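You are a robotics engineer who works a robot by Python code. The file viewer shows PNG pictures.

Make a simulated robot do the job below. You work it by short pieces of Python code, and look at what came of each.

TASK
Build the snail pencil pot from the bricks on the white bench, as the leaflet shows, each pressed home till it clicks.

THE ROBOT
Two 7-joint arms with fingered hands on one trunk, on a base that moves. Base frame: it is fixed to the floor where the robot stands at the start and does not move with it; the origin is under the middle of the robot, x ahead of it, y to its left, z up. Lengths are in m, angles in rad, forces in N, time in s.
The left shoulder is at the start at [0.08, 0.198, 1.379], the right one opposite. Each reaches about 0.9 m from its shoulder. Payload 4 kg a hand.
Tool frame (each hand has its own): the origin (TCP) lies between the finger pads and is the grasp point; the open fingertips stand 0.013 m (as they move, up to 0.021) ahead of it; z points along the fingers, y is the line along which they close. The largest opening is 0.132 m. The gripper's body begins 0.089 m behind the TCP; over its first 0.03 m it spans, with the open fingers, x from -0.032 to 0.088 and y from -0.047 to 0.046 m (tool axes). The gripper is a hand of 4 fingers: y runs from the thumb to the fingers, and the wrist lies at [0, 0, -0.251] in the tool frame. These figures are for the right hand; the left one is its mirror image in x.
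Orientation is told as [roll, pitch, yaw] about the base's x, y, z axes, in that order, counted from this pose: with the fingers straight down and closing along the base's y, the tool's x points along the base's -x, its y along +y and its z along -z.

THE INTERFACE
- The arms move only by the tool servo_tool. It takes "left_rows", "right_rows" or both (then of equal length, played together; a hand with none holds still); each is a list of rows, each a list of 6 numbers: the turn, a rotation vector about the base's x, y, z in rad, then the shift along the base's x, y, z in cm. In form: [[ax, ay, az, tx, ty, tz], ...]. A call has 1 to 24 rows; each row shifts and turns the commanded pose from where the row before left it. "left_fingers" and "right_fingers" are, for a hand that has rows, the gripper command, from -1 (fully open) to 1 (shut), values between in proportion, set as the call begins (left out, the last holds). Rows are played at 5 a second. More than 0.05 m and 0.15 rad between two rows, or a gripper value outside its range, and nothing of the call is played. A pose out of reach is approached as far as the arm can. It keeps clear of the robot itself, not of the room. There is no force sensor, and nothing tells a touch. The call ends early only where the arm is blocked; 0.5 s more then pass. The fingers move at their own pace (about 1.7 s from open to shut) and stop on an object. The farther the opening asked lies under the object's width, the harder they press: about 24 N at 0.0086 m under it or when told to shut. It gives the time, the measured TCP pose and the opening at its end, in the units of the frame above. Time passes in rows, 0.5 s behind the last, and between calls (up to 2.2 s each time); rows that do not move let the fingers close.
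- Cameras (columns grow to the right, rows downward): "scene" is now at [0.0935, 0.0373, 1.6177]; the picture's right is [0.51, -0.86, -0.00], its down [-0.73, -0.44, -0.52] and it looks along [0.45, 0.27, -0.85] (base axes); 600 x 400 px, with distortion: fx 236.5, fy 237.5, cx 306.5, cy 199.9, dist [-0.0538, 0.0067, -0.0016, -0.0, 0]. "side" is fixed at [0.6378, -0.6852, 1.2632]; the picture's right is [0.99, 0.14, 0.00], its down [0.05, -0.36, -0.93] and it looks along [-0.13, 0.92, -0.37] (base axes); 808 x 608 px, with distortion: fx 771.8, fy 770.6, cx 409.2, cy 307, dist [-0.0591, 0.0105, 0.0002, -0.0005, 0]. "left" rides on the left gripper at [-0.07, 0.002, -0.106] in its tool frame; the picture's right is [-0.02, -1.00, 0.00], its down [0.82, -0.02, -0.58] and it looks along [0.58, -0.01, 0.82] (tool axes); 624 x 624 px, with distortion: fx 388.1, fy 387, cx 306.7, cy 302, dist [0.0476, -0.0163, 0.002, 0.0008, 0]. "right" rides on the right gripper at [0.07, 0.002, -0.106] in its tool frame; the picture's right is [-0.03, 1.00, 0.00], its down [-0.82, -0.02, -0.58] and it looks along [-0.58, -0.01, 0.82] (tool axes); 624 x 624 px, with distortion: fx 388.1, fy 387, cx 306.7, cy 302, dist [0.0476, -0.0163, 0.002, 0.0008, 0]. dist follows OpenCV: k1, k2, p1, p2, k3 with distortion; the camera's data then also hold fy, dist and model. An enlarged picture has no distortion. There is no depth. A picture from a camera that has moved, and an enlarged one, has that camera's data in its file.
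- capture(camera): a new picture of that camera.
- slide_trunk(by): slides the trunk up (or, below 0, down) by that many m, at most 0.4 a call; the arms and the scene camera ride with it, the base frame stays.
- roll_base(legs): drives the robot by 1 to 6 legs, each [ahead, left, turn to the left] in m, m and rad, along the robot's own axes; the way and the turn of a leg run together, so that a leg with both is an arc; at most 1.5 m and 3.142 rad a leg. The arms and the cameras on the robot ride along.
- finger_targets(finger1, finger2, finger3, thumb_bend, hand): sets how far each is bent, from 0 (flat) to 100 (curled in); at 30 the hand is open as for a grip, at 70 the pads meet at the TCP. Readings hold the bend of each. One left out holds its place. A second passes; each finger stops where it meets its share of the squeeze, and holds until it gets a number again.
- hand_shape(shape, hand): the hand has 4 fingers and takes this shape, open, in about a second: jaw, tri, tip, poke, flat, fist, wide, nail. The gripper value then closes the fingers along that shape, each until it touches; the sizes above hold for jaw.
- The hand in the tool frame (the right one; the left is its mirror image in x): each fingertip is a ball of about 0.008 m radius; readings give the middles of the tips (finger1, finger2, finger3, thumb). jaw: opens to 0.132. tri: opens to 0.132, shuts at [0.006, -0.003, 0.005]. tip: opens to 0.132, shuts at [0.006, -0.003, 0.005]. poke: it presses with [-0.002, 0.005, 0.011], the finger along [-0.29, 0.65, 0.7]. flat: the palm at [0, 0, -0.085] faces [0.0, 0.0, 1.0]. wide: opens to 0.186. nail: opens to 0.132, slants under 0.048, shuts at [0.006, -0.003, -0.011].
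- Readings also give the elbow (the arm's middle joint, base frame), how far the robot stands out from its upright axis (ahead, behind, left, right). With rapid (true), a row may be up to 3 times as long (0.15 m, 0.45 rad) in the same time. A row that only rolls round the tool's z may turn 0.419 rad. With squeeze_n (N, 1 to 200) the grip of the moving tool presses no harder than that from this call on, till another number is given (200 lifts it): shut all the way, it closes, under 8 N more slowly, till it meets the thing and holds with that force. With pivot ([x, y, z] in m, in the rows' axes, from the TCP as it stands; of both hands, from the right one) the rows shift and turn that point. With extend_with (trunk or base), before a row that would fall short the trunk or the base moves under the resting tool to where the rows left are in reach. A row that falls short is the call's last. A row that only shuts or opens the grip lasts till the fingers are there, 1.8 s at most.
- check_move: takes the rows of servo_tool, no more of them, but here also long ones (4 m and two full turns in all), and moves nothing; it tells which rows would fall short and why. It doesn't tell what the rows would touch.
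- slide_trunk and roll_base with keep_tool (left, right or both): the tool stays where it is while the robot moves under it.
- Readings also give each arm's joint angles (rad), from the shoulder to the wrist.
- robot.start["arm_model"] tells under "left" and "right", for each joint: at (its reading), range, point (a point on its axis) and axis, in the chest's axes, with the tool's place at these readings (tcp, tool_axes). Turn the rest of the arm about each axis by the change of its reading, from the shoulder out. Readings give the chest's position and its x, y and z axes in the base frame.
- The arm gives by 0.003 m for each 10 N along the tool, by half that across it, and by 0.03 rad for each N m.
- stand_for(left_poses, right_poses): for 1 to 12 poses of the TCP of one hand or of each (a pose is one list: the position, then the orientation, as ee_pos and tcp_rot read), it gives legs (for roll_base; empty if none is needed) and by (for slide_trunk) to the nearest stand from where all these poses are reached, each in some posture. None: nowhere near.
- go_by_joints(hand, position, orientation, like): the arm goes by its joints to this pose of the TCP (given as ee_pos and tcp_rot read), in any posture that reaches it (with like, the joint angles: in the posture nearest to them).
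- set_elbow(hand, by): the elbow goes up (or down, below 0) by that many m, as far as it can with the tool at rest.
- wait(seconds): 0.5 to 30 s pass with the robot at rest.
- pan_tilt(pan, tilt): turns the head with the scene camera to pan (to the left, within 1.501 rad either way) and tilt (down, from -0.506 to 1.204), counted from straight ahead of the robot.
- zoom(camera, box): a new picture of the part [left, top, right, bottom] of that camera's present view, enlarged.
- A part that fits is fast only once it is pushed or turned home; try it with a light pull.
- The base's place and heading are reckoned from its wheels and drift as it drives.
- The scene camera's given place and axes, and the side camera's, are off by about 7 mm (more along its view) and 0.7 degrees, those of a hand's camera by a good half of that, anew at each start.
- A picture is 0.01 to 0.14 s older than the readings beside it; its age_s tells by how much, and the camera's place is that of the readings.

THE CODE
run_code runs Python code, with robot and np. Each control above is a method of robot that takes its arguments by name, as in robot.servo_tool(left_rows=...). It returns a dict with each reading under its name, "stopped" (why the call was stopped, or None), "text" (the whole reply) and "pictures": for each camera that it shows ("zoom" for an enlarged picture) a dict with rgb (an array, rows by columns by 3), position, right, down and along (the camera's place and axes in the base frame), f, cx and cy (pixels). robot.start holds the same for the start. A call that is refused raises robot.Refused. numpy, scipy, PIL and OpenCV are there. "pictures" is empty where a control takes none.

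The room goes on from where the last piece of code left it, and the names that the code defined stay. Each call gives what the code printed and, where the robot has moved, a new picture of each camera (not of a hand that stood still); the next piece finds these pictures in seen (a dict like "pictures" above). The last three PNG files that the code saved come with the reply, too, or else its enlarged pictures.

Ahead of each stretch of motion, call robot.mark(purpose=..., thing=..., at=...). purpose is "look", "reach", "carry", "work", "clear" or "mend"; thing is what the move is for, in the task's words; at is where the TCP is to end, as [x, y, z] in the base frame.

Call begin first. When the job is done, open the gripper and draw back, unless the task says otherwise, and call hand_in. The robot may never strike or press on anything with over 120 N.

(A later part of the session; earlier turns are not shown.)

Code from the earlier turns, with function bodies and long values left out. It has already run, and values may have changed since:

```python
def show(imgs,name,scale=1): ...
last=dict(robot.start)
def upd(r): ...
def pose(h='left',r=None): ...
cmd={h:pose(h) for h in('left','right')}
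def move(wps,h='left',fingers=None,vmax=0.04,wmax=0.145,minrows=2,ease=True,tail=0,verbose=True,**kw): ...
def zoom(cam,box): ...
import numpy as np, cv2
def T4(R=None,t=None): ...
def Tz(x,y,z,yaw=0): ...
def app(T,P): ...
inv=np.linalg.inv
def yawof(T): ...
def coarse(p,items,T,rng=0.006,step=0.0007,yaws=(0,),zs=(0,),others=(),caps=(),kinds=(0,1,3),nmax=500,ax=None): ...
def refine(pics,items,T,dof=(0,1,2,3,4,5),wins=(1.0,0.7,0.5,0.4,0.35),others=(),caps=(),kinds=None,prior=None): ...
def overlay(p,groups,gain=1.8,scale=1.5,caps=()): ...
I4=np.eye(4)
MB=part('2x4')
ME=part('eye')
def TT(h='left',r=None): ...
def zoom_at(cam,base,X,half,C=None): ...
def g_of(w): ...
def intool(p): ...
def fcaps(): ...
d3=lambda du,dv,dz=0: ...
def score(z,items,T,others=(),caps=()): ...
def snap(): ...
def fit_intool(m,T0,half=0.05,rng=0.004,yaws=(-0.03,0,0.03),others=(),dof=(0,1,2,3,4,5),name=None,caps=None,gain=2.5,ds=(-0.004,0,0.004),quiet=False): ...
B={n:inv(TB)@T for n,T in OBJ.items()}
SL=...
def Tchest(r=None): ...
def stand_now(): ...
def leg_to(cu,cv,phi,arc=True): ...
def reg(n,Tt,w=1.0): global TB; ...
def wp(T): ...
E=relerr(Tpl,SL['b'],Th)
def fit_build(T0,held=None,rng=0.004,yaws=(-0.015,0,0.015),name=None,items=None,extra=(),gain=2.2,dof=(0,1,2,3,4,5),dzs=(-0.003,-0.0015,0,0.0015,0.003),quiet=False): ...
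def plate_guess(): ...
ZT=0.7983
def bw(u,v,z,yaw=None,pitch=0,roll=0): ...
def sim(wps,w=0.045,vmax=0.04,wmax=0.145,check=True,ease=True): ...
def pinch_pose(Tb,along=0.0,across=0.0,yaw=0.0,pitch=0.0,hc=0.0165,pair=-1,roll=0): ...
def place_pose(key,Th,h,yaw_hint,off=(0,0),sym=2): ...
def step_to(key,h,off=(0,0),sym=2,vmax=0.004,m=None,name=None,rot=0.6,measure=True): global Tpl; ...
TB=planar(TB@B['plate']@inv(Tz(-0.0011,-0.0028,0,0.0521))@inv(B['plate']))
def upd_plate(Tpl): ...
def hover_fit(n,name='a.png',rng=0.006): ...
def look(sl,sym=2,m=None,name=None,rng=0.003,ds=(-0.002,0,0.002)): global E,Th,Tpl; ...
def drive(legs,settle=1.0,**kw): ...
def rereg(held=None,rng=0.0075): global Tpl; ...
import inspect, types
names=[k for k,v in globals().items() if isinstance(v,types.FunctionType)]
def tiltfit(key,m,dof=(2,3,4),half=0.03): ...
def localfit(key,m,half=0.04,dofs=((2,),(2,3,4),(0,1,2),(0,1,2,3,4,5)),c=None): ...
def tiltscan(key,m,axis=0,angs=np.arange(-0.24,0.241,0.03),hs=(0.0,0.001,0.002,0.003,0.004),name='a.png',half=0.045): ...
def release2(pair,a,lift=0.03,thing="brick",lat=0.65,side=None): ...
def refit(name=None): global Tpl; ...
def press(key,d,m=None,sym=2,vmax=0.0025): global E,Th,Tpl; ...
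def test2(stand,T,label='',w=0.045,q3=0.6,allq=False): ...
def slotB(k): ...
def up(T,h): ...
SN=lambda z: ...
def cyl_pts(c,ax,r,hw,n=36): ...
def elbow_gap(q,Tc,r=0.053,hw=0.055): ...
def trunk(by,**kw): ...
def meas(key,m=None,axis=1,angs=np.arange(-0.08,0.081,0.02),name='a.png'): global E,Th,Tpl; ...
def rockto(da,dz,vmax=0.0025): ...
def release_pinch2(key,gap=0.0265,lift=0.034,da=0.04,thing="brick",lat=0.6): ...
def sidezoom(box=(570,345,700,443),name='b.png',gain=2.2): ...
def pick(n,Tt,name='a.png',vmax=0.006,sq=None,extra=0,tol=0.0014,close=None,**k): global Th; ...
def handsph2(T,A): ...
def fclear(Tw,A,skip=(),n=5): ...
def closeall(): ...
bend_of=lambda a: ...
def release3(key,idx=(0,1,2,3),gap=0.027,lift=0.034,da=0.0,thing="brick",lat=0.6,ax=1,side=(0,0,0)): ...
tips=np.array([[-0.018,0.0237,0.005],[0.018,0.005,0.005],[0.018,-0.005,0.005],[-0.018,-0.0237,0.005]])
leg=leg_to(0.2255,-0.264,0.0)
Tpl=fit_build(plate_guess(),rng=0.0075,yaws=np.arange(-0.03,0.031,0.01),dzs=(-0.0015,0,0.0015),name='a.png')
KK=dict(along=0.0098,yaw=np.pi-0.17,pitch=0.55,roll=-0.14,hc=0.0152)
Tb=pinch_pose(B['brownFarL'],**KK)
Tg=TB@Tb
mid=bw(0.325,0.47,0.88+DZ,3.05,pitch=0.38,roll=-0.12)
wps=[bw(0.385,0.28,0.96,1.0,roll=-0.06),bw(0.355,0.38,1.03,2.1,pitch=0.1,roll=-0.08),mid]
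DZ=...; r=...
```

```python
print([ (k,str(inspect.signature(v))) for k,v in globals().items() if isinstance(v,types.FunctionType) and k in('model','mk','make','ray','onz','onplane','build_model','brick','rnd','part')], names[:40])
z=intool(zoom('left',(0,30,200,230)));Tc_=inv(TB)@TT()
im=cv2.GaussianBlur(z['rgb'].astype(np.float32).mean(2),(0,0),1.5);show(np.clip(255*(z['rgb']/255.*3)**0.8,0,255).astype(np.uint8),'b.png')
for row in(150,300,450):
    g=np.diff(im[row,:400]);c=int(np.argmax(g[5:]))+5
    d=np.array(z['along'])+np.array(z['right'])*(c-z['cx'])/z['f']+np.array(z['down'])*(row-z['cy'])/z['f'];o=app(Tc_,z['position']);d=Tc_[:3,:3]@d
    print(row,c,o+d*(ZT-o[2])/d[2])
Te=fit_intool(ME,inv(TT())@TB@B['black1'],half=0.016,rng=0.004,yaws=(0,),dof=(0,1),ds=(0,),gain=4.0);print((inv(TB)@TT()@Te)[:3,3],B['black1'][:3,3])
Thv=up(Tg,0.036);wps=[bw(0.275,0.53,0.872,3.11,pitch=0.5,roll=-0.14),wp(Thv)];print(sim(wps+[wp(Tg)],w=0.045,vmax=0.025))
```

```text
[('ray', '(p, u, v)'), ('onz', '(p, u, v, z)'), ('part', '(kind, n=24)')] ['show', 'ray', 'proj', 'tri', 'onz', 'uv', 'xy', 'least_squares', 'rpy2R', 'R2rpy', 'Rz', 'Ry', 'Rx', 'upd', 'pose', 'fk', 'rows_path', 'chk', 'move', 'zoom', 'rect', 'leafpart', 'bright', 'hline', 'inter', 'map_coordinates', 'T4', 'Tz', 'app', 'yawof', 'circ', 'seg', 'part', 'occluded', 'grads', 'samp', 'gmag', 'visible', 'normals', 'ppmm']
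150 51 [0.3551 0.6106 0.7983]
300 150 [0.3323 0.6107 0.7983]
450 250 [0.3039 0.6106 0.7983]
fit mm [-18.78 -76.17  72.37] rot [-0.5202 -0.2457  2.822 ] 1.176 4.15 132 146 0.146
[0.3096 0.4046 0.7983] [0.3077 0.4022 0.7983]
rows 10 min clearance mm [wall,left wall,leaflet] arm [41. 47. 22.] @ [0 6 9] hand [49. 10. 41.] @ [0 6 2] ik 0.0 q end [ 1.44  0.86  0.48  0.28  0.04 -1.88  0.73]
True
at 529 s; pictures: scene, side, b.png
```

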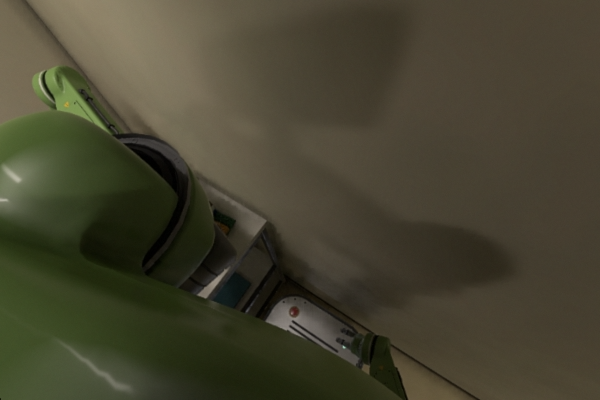

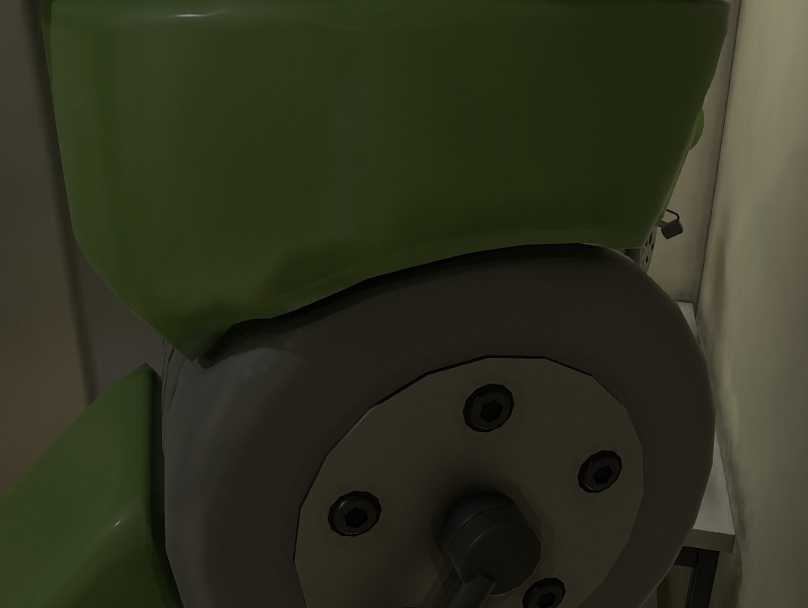

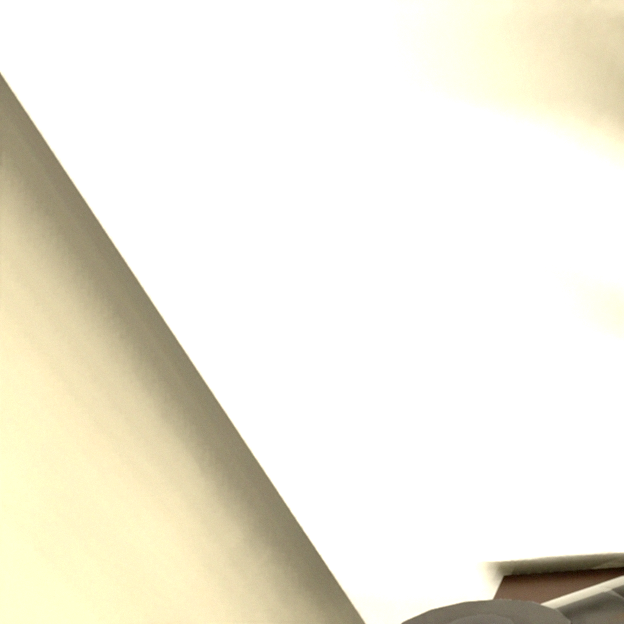

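```python
B['black1']=Tz(0.3090,0.4038,ZT,0);B['black2']=Tz(0.4660,0.4970,ZT,0)
r=move(wps,tail=2,vmax=0.022)
if not r['stopped']: Th=hover_fit('brownFarL');print(last['left_fingertips'],Tchest()[2,3])
```

```text
t 531.1 rows 12 pos [0.6713 0.5109 0.8618] err mm [ 0.8 -1.7 -1.2] rot err [-0.0006  0.002  -0.0044] open 0.0451 q [1.442, 0.841, 0.585, 0.276, 0.087, -1.974, 0.733]
fit mm [-36.83  -8.61  50.06] rot [-0.8069 -0.2714  2.8949] 0.992 2.8 656 671 0.06
brownFarL vs map mm [ 3.  -1.9  1. ] -0.006
[[-0.0181, 0.0308, 0.0055], [0.0183, 0.0304, 0.0055], [0.0174, -0.0298, 0.0047], [-0.0175, -0.031, 0.0063]] 1.1709
at 531 s; pictures: scene, left, side, a.png
```

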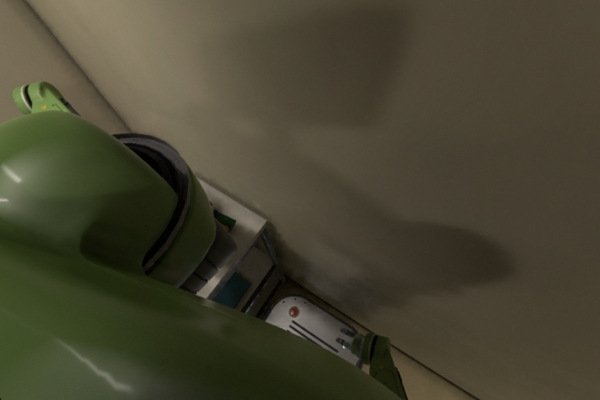

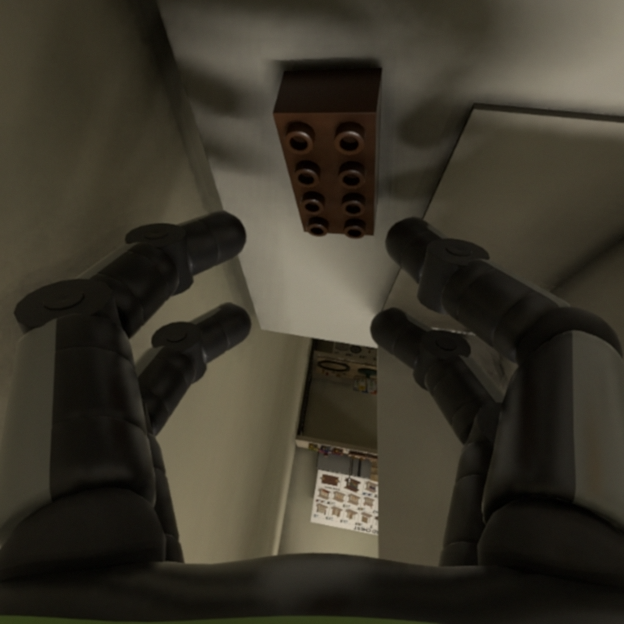

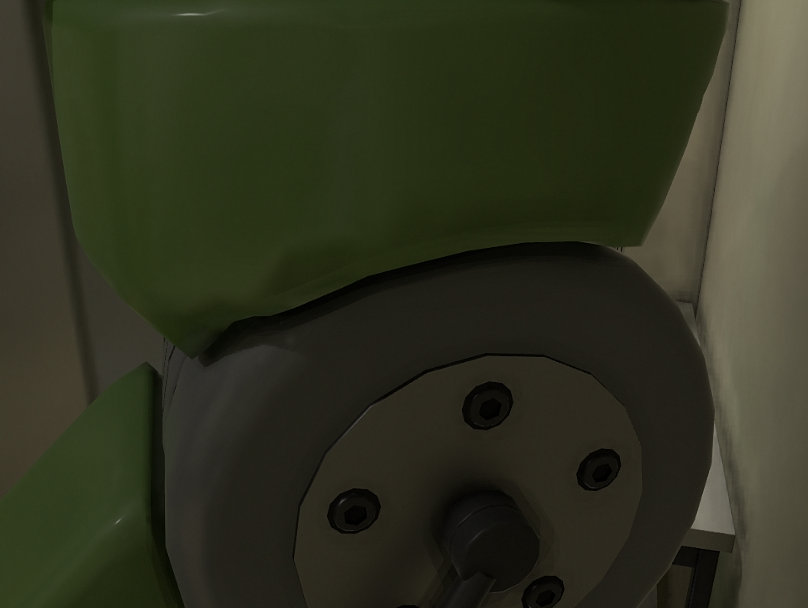

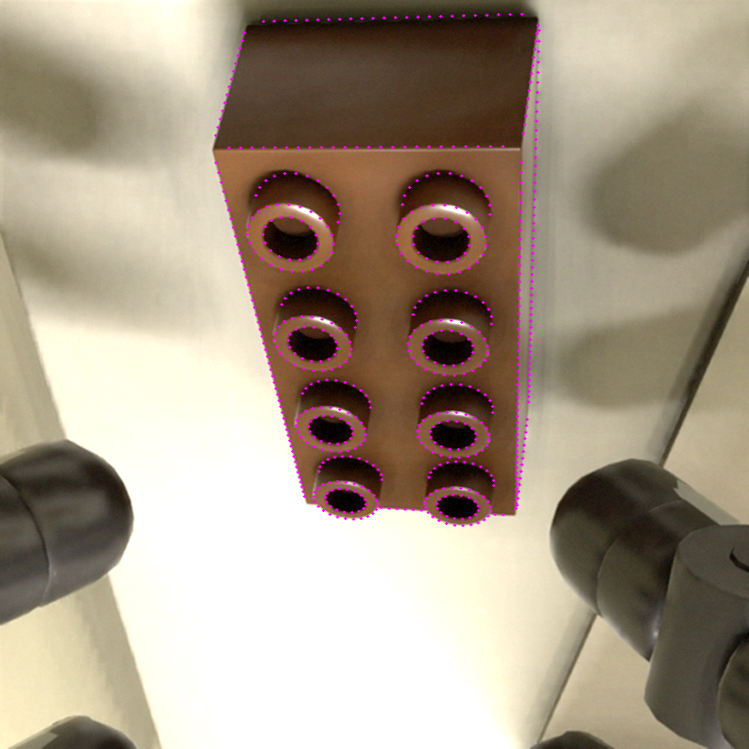

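```python
KK['hc']=0.0157
Th=pick('brownFarL',Th,extra=1.2,vmax=0.005,**KK)
```

```text
t 533.1 rows 8 pos [0.6721 0.5103 0.8289] err mm [-1.3 -0.5  0.4] rot err [-0.0006  0.002  -0.0027] open 0.0451 q [1.438, 0.845, 0.513, 0.276, 0.045, -1.892, 0.731]
fit mm [-17.85  -3.94  23.33] rot [-0.8076 -0.2646  2.894 ] 1.06 1.98 630 654 0.079
part off by mm (base axes) [-0.1 -0.1 -0.2]
grip 534.4 0.0268 [[-0.0176, 0.0253, 0.005], [0.0187, 0.0188, 0.0047], [0.0181, -0.0152, 0.0052], [-0.0178, -0.022, 0.0043]] [59.0, 64.0, 66.0, 61.0] None
[[-0.0179, 0.0225, 0.0048], [0.0187, 0.0073, 0.0049], [0.019, -0.0049, 0.0055], [-0.0178, -0.022, 0.0043]] [61.0, 70.0, 71.0, 61.0]
fit mm [-18.06  -3.96  21.  ] rot [-0.835  -0.2391  2.9569] 0.371 1.24 219 556 0.095
tips in part [[10.8, 23.4, 17.2], [-21.9, 9.0, 34.3], [-23.7, -2.9, 32.3], [6.6, -20.5, 11.8]]
at 536 s; pictures: scene, left, side, a.png
```

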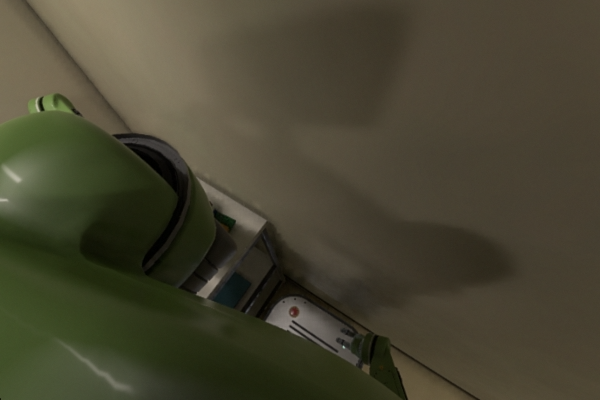

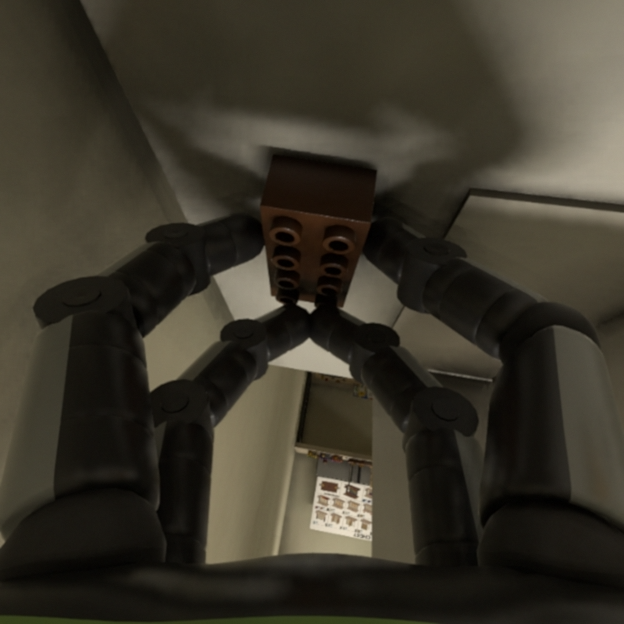

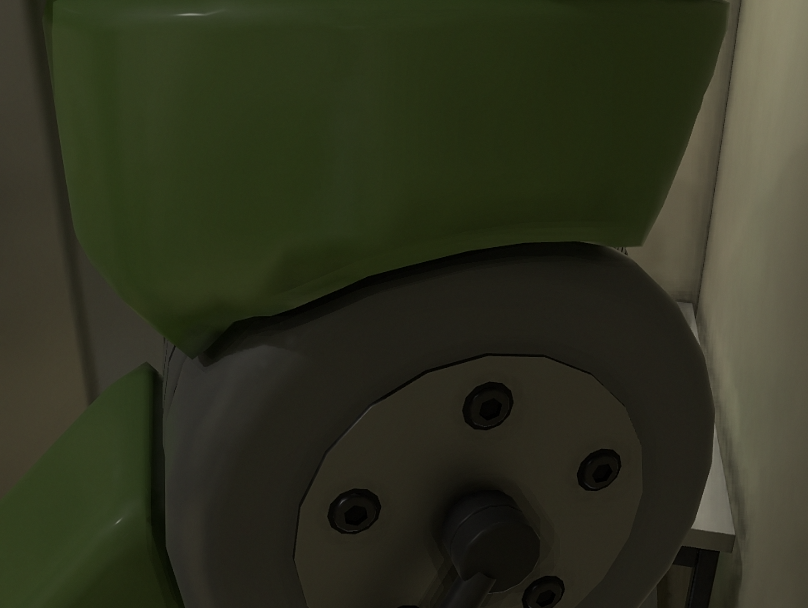

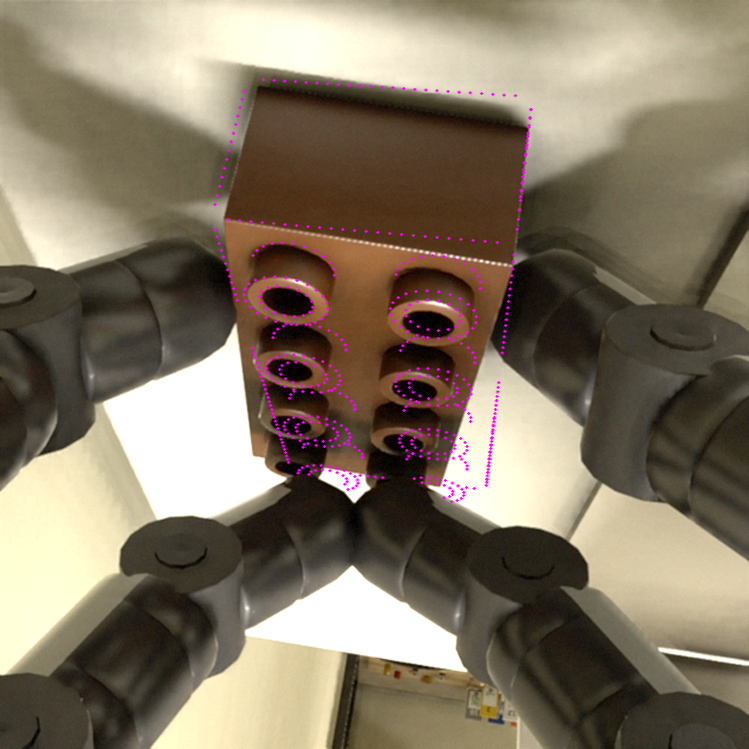

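```python
def refit_held(m,T0,piv,yaws,name='a.png',half=0.05):
    z=intool(zoom_at('left',intool(seen['left']),app(T0,[0,0,m['H']]),half));caps=fcaps();best=None
    for y in yaws:
        T1=T0@Tz(piv,0,0)@Tz(0,0,0,y)@Tz(-piv,0,0)
        T1,sc=coarse(z,[(m,I4)],T1,rng=0.003,step=0.0005,yaws=(0,),others=(),caps=caps,nmax=300)
        T1,inf=refine(z,[(m,I4)],T1,caps=caps,dof=(0,1,2,5),wins=(1.0,0.7))
        T1,inf=refine(z,[(m,I4)],T1,caps=caps,dof=(0,1,2,3,4,5),wins=(1.0,0.8,0.6,0.45,0.35));v=score(z,[(m,I4)],T1,(),caps)
        if best is None or v>best[0]:best=(v,T1,inf,y)
    v,T1,inf,y=best;print('refit',round(v,2),inf['n'],inf['tot'],inf['med'],y,np.round(T1[:3,3]*1000,1))
    if name:show(overlay(z,[([(m,I4)],T1)],gain=2.5,scale=1.2,caps=caps),name)
    print('tips in part',np.round(app(inv(T1),np.array(last['left_fingertips']))*1000,1).tolist());return T1
T0=inv(Tg)@TB@Tz(0.2457,0.5537,ZT,0.154)
Th=refit_held(MB,T0,0.0098,np.arange(-0.28,0.01,0.04))
print((inv(TB)@TT()@Th))
```

```text
refit 1.01 504 524 0.075 -0.12 [-15.2  -1.3  26.1]
tips in part [[13.2, 21.5, 19.7], [-17.7, 3.3, 36.6], [-18.1, -8.7, 34.6], [14.1, -22.6, 14.1]]
[[ 0.9993  0.0376 -0.0024  0.2439]
 [-0.0377  0.9993 -0.003   0.5543]
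 [ 0.0023  0.0031  1.      0.7991]
 [ 0.      0.      0.      1.    ]]
at 536 s; pictures: a.png
```

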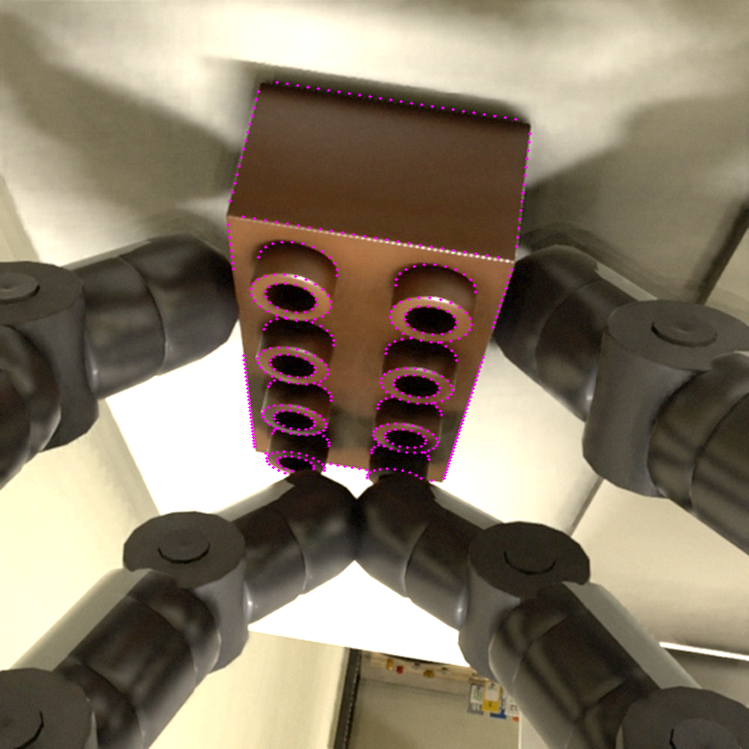

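```python
r=upd(robot.wait(seconds=0.7));print(r['left_fingertips']);snap()
Th=refit_held(MB,Th,0.0135,(-0.02,0,0.02),name=None)
Tp0=place_pose('k',Th,0,1.69)
p,R=cmd['left']
wps=[(p+d3(0.002,-0.002,0.022),None),bw(0.28,0.53,0.872,3.1,pitch=0.5,roll=-0.14),bw(0.325,0.47,0.88,2.8,pitch=0.4,roll=-0.12)]
if abs(last['left_fingertips'][0][1]-last['left_fingertips'][3][1])<0.0435 and sim(wps,w=0.03,vmax=0.02):
    robot.mark(purpose="carry",thing="brown brick",at=[float(x) for x in Tp0[:3,3]])
    r=move(wps,vmax=0.02);snap();Th=refit_held(MB,Th,0.0135,(-0.02,0,0.02))
```

```text
[[-0.0186, 0.02, 0.0033], [0.0182, 0.0053, 0.0051], [0.018, -0.0036, 0.0058], [-0.0181, -0.0197, 0.0043]]
refit 1.05 472 489 0.068 0.02 [-14.9  -0.8  25.4]
tips in part [[14.4, 19.5, 18.7], [-17.6, 2.7, 35.0], [-17.6, -6.1, 33.5], [14.1, -20.0, 14.5]]
rows 11 min clearance mm [wall,left wall,leaflet] arm [47. 50. 24.] @ [10  0  0] hand [52. 15. 44.] @ [10  0  6] ik 0.0 q end [ 1.35  0.22  1.22  0.54  0.41 -2.25  0.58]
t 539.2 rows 11 pos [0.742  0.4205 0.8811] err mm [0.4 1.1 1.1] rot err [-0.0022  0.0021 -0.0063] open 0.0181 q [1.349, 0.22, 1.241, 0.511, 0.405, -2.231, 0.562]
refit 0.87 467 490 0.064 0.02 [-15.1  -0.7  25.3]
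tips in part [[14.3, 19.4, 18.5], [-17.6, 2.7, 35.2], [-17.7, -6.1, 33.7], [14.0, -20.1, 14.5]]
at 539 s; pictures: scene, left, side, a.png
```

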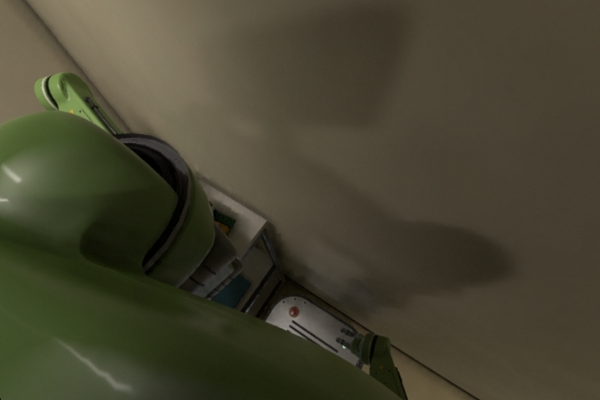

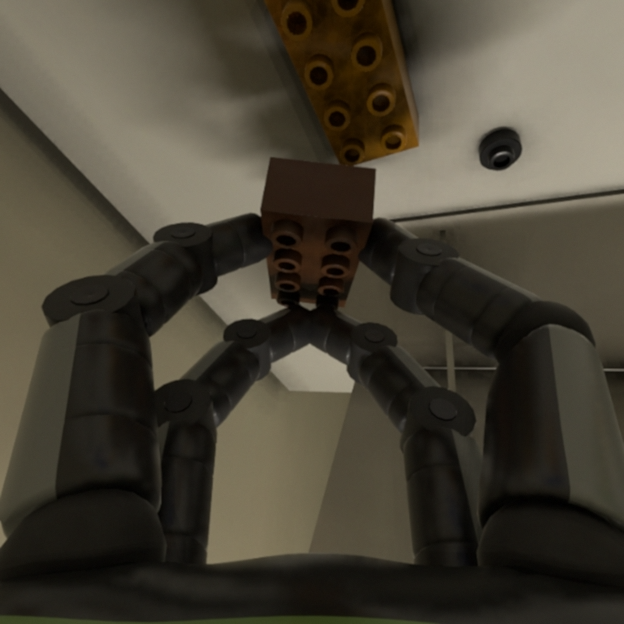

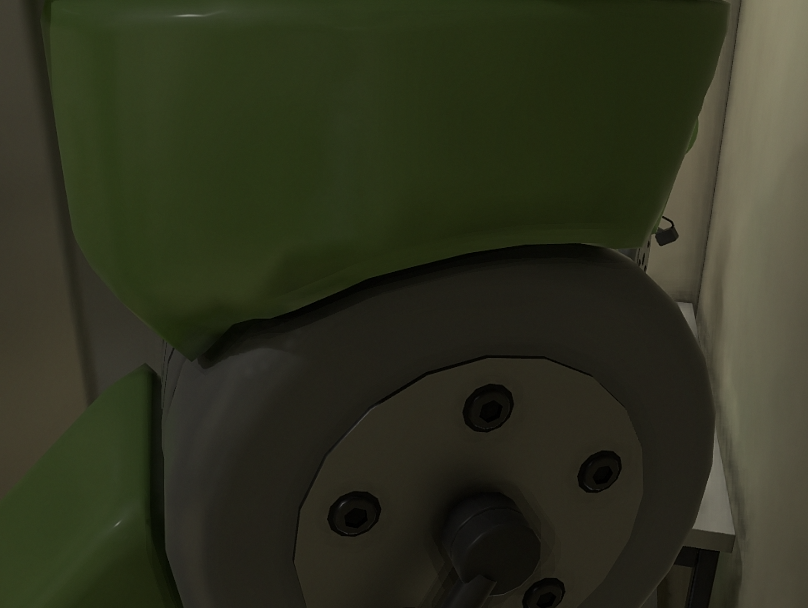

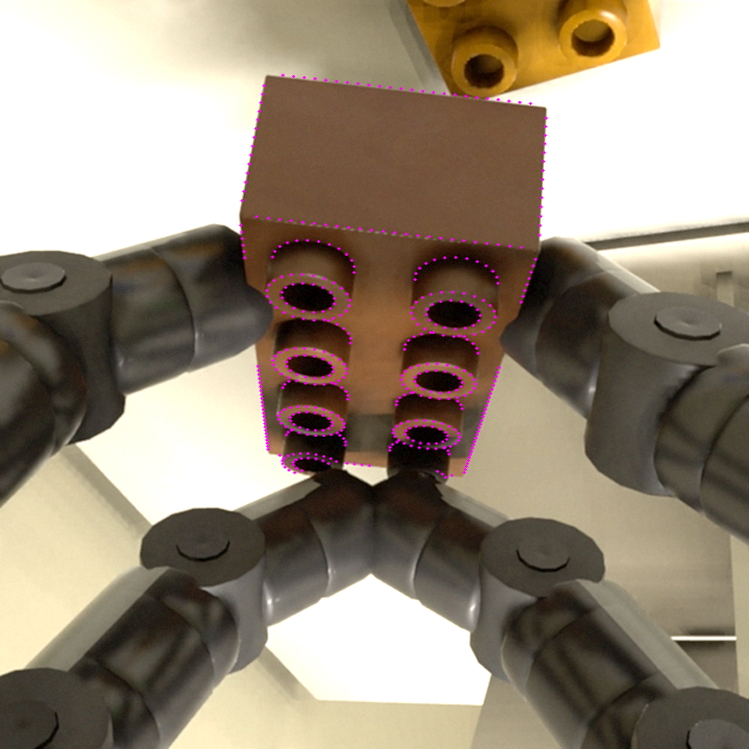

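```python
Rk=cmd['left'][1];r=trunk(0.205);cmd['left']=(cmd['left'][0],Rk)
st=stand_now();leg=leg_to(st[0]-0.005,st[1]-0.13,st[2]);print(leg)
r=drive([leg]);print(last['right_ee_pos'],last['stands out'] if 'stands out' in last else '')
Th=refit_held(MB,Th,0.0135,(0,),name=None)
Tp=place_pose('k',Th,0.034,1.69,off=(-0.003,-0.003));Tp0=place_pose('k',Th,0.0,1.69);pb=(inv(TB)@Tp)[:3,3];print(pb,yawof(inv(TB)@Tp),'wrist',app(inv(TB)@Tp,[0,0,-0.251]))
wps=[bw(0.345,0.28,0.99,2.15,pitch=0.48,roll=-0.1),(app(TB,[pb[0],pb[1]+0.02,pb[2]+0.025]),Tp[:3,:3]),wp(Tp)]
print(sim(wps+[wp(Tp0)],w=0.03))
```

```text
trunk 542.2 None [0.5491, -0.3095, 1.373] [0.7409, 0.4197, 1.0847]
[-0.00687858514264256, -0.12991414498212048, 0.0]
t 545.1 None stand [ 0.2207 -0.4079  0.0155] hand [0.3201 0.3425 1.0853] [1.349, 0.225, 1.23, 0.531, 0.417, -2.251, 0.571]
[0.6668, -0.605, 0.6204] [0.275, 0.275, 0.795, 0.34]
refit 0.97 477 491 0.069 0 [-15.   -0.6  25.4]
tips in part [[14.5, 19.4, 18.5], [-17.4, 2.7, 35.2], [-17.5, -6.1, 33.8], [14.1, -20.2, 14.7]]
[0.3515 0.1918 0.9073] 1.7630354673316466 wrist [0.3526 0.0577 1.1194]
rows 13 min clearance mm [wall,left wall,leaflet] arm [ 52. 292.  78.] @ [ 1  0 12] hand [ 57. 232.  56.] @ [0 0 0] ik 0.0 q end [ 1.34 -0.73  0.97  1.43  0.23 -1.32 -0.79]
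True
at 545 s; pictures: scene, right, left, side, 1353_zoom.png
```

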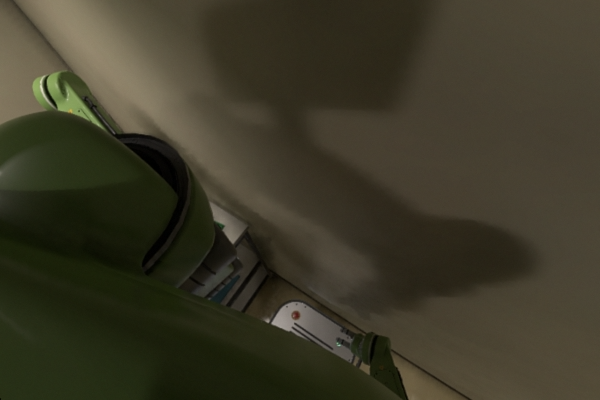

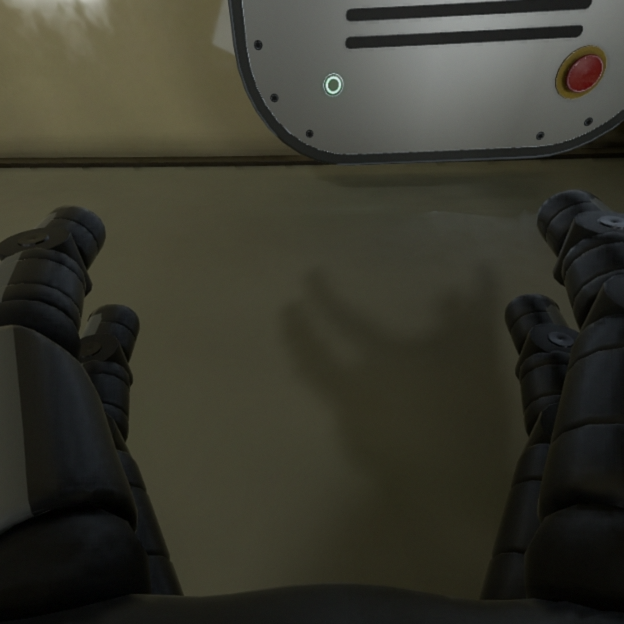

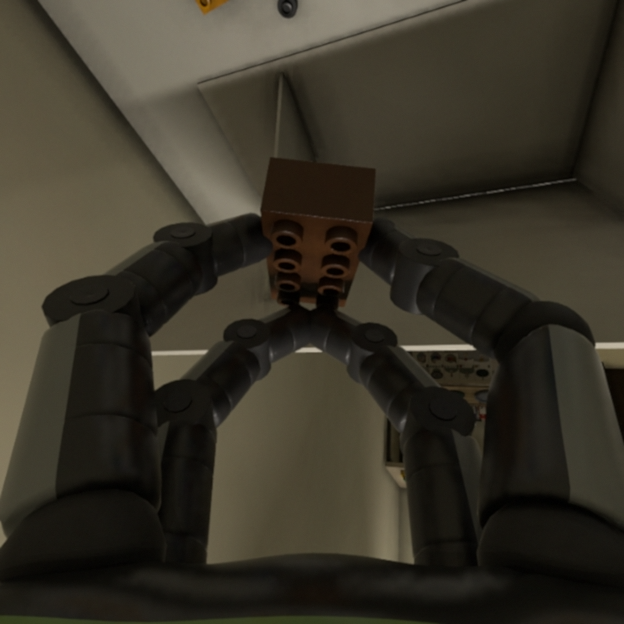

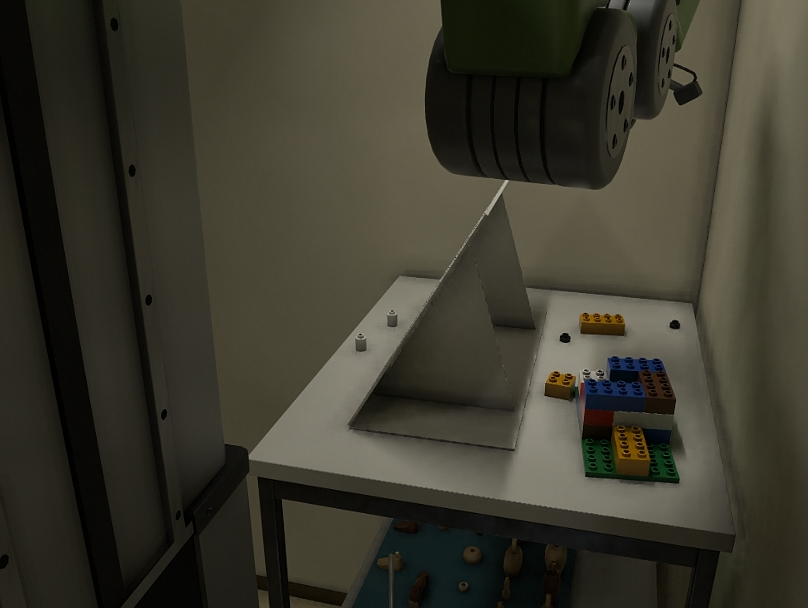

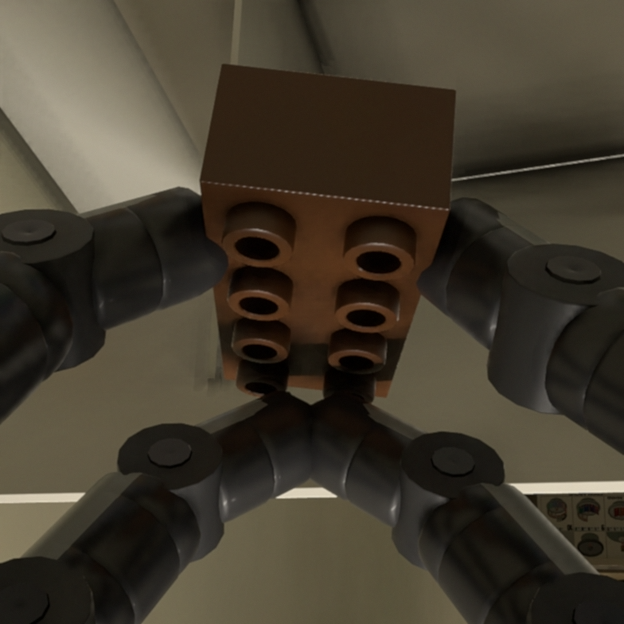

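```python
r=move(wps,tail=2,vmax=0.035)
if not r['stopped']:
    snap();Tpl=fit_build(plate_guess(),held=(MB,Th),rng=0.0075,yaws=np.arange(-0.03,0.031,0.01),dzs=(-0.0015,0,0.0015))
    look(SL['k'],2,MB,name='a.png',rng=0.002)
```

```text
t 548.1 rows 15 pos [0.7319 0.1393 0.9088] err mm [-0.7 -0.8  1.5] rot err [ 0.0012 -0.0065  0.0039] open 0.0181 q [1.36, -0.782, 1.075, 1.452, 0.288, -1.408, -0.791]
build fit: moved mm [-0.05  0.72  0.83] rot [ 0.002  -0.0046 -0.0015] 2.88 4 2603 2650 0.066 
build fit: moved mm [-0.    0.01 -0.  ] rot [ 0.0001  0.0001 -0.    ] 1.51 4 2600 2650 0.065 
fit mm [-15.24  -0.48  25.47] rot [ 0.8632  0.1062 -2.9834] 0.993 1.77 474 492 0.066
held vs slot (plate axes): mm [-1.59 -3.93 34.8 ] rot [0.0128 0.0015 0.0063]
plate in bench [0.3931 0.1626 0.7991] tips in part [[14.4, 19.4, 18.5], [-17.5, 2.9, 35.4], [-17.5, -5.9, 34.0], [14.0, -20.2, 14.9]]
at 548 s; pictures: scene, left, side, a.png
```

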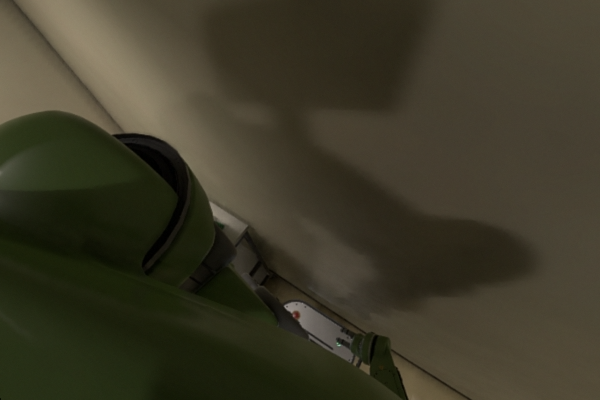

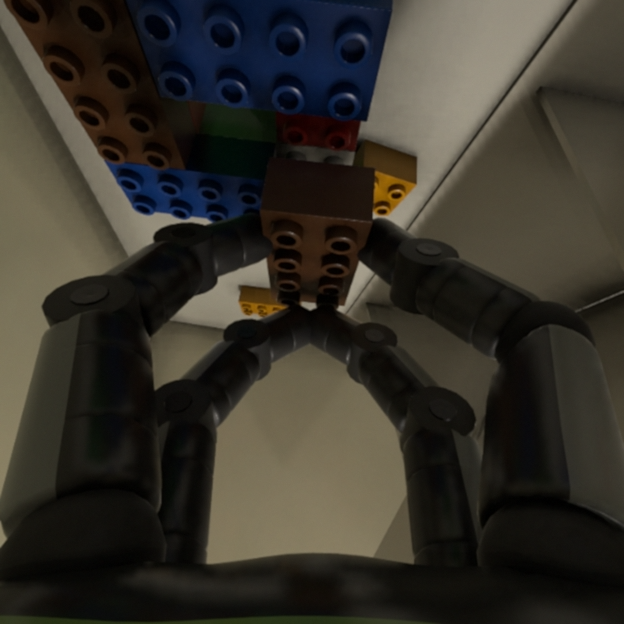

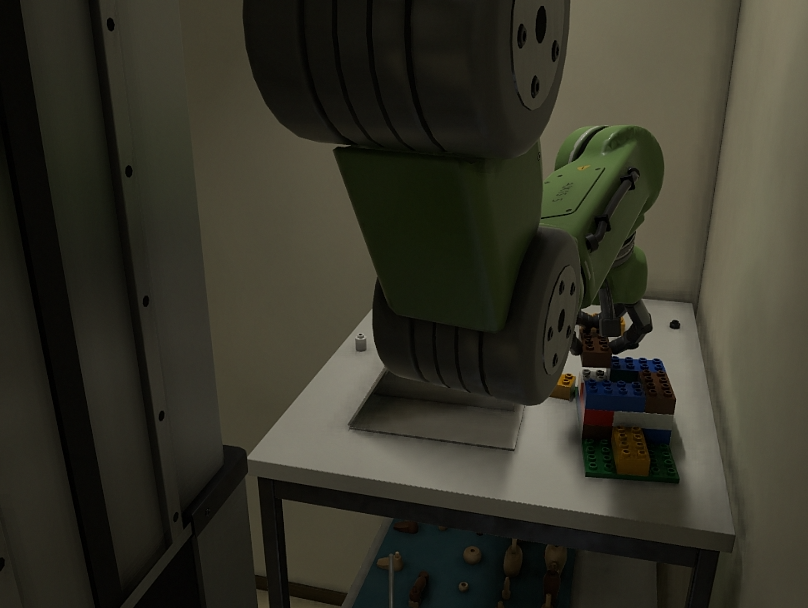

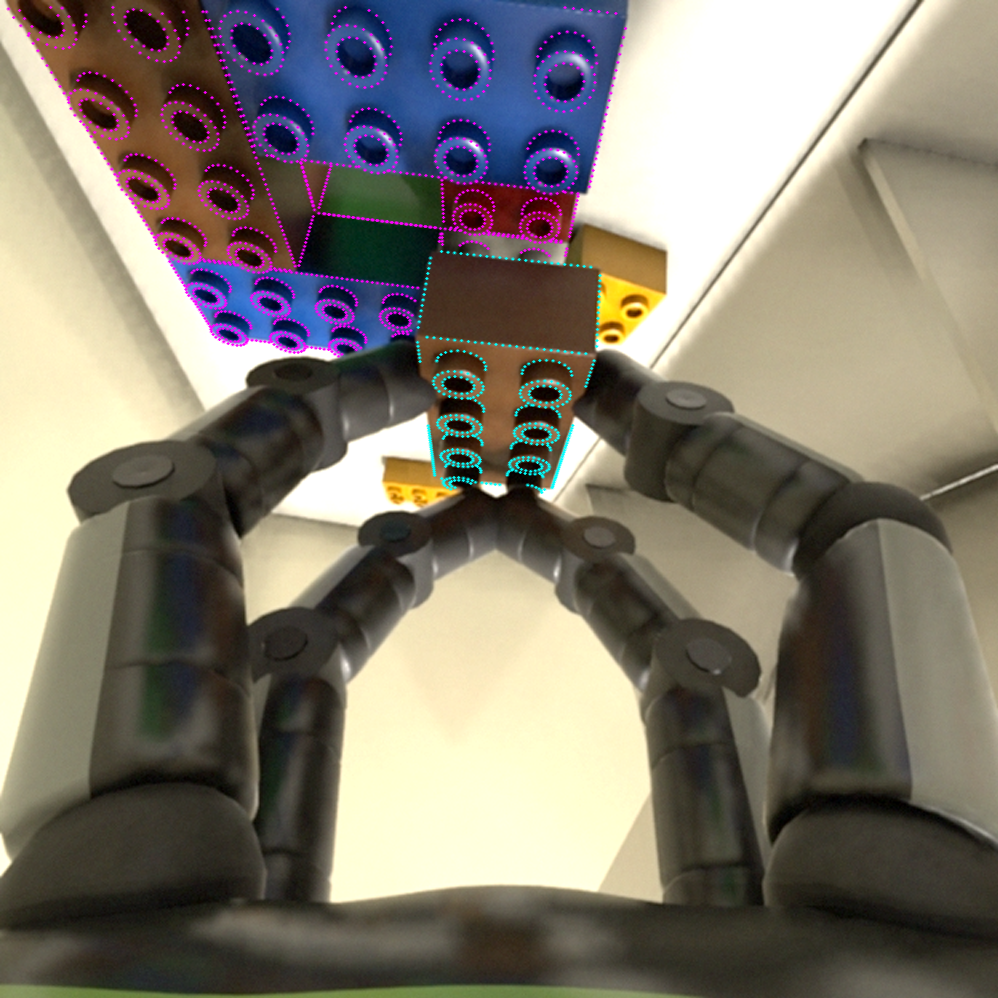

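```python
upd_plate(Tpl)
step_to('k',0.0068,off=(-0.0014,-0.0015),m=MB,rot=0.8,vmax=0.005)
if np.linalg.norm(E[:2,3])<0.0035 and abs(E[2,3]-0.0068)<0.002:
    robot.mark(purpose="work",thing="brown brick",at=[float(x) for x in cmd['left'][0]-[0,0,E[2,3]]])
    step_to('k',0.0027,off=(-0.0001,-0.0001),m=MB,rot=0.6,vmax=0.0012,name='a.png')
```

```text
plate at [0.3931 0.1626] -1.447 z 0.7991
t 549.6 rows 7 pos [0.7354 0.1404 0.881 ] err mm [0.2 0.6 1.7] rot err [ 0.0064 -0.0021 -0.0011] open 0.0181 q [1.344, -0.745, 1.016, 1.405, 0.236, -1.326, -0.805]
build fit: moved mm [ 0.31  0.72 -1.82] rot [ 0.0049 -0.0022  0.0014] 2.01 4 1984 2057 0.074 
fit mm [-15.33  -0.48  25.37] rot [ 0.864   0.1064 -2.9832] 1.05 1.75 444 459 0.073
held vs slot (plate axes): mm [-1.51 -1.9   8.9 ] rot [-0.0024  0.002  -0.0002]
plate in bench [0.3938 0.1641 0.7971] tips in part [[14.3, 19.3, 18.4], [-17.6, 2.9, 35.4], [-17.7, -5.9, 34.0], [13.9, -20.2, 14.8]]
at 550 s; pictures: scene, left, side, 1373_zoom.png, 1374_zoom.png, 1375_zoom.png
```

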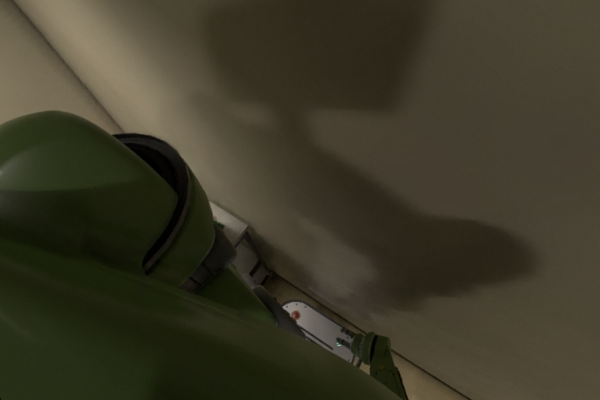

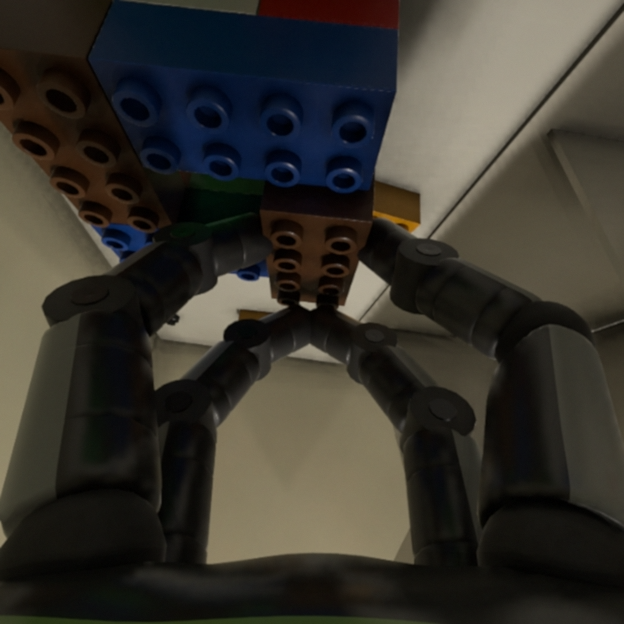

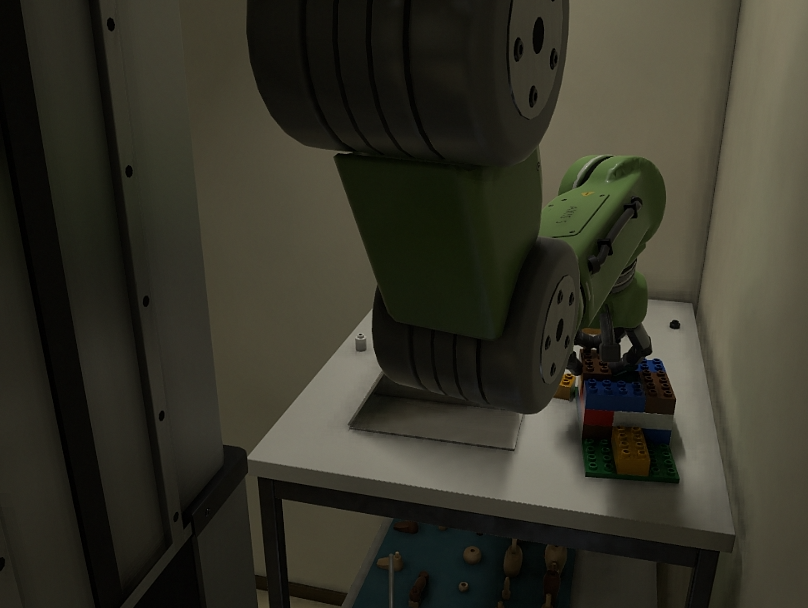

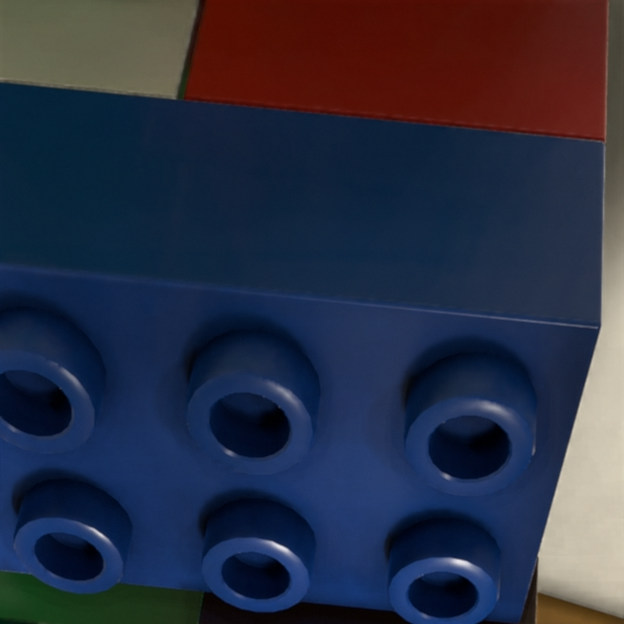

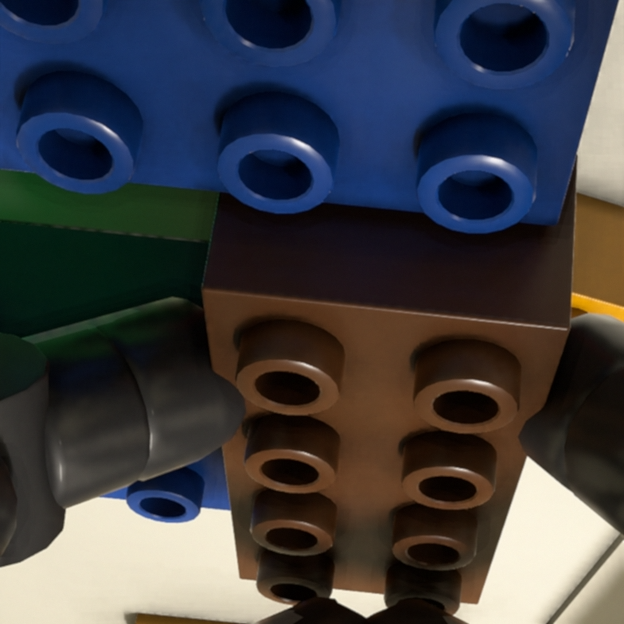

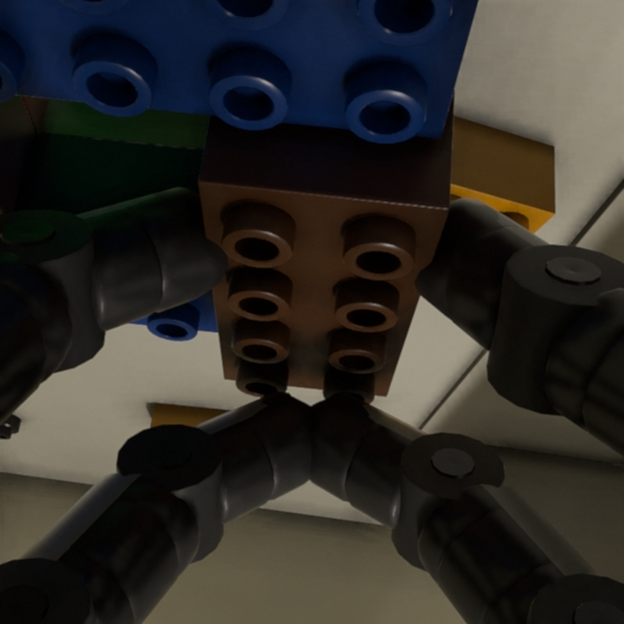

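```python
robot.mark(purpose="work",thing="brown brick",at=[float(x) for x in cmd['left'][0]-[0,0,E[2,3]]])
step_to('k',0.0027,off=(-0.0001,-0.0001),m=MB,rot=0.6,vmax=0.0014,name='a.png')
if np.linalg.norm(E[:2,3])<0.0007 and E[2,3]<0.0042:
    upd_plate(Tpl);rockto(-0.035,0.0165);meas('k',angs=np.arange(-0.06,0.061,0.02),name='b.png')
```

```text
t 551.1 rows 7 pos [0.7371 0.1378 0.8772] err mm [ 0.2 -0.5  4.1] rot err [-0.0012 -0.0028 -0.0003] open 0.0178 q [1.337, -0.744, 1.011, 1.398, 0.234, -1.319, -0.798]
build fit: moved mm [-0.59 -0.07 -0.23] rot [-0.0013  0.0048  0.0024] 1.96 4 1924 2008 0.076 
fit mm [-14.7   -0.48  24.96] rot [ 0.8352  0.1114 -2.9937] 1.019 1.74 417 426 0.07
held vs slot (plate axes): mm [-0.14 -0.07  3.42] rot [-0.0022  0.0155  0.0015]
plate in bench [0.3939 0.1629 0.7996] tips in part [[14.3, 19.3, 18.1], [-17.9, 2.9, 34.4], [-18.0, -5.9, 33.0], [13.8, -20.2, 14.4]]
plate at [0.3939 0.1629] -1.4473 z 0.7996
t 552.9 rows 8 pos [0.7362 0.1391 0.8718] err mm [-0.7  0.3 15.6] rot err [ 0.0088 -0.0048  0.005 ] open 0.0186 q [1.346, -0.71, 1.009, 1.356, 0.255, -1.342, -0.799]
build fit: moved mm [-0.3  -0.84  1.01] rot [ 0.0019 -0.0099  0.001 ] 1.96 4 1894 1999 0.078 
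k fit [ 0.32 -0.05  0.22] [0.0019 0.0048 0.0012] 1.04 355 373 0.068
corner heights [0.34 0.03 0.4  0.09]
held vs slot (plate axes): mm [ 0.32 -0.05  0.22] rot [0.0019 0.0048 0.0012]
tips in slot [[13.4, 20.0, 17.1], [-18.2, 2.6, 33.2], [-18.3, -6.0, 31.4], [13.6, -20.2, 12.9]]
at 553 s; pictures: scene, left, side, a.png, b.png
```

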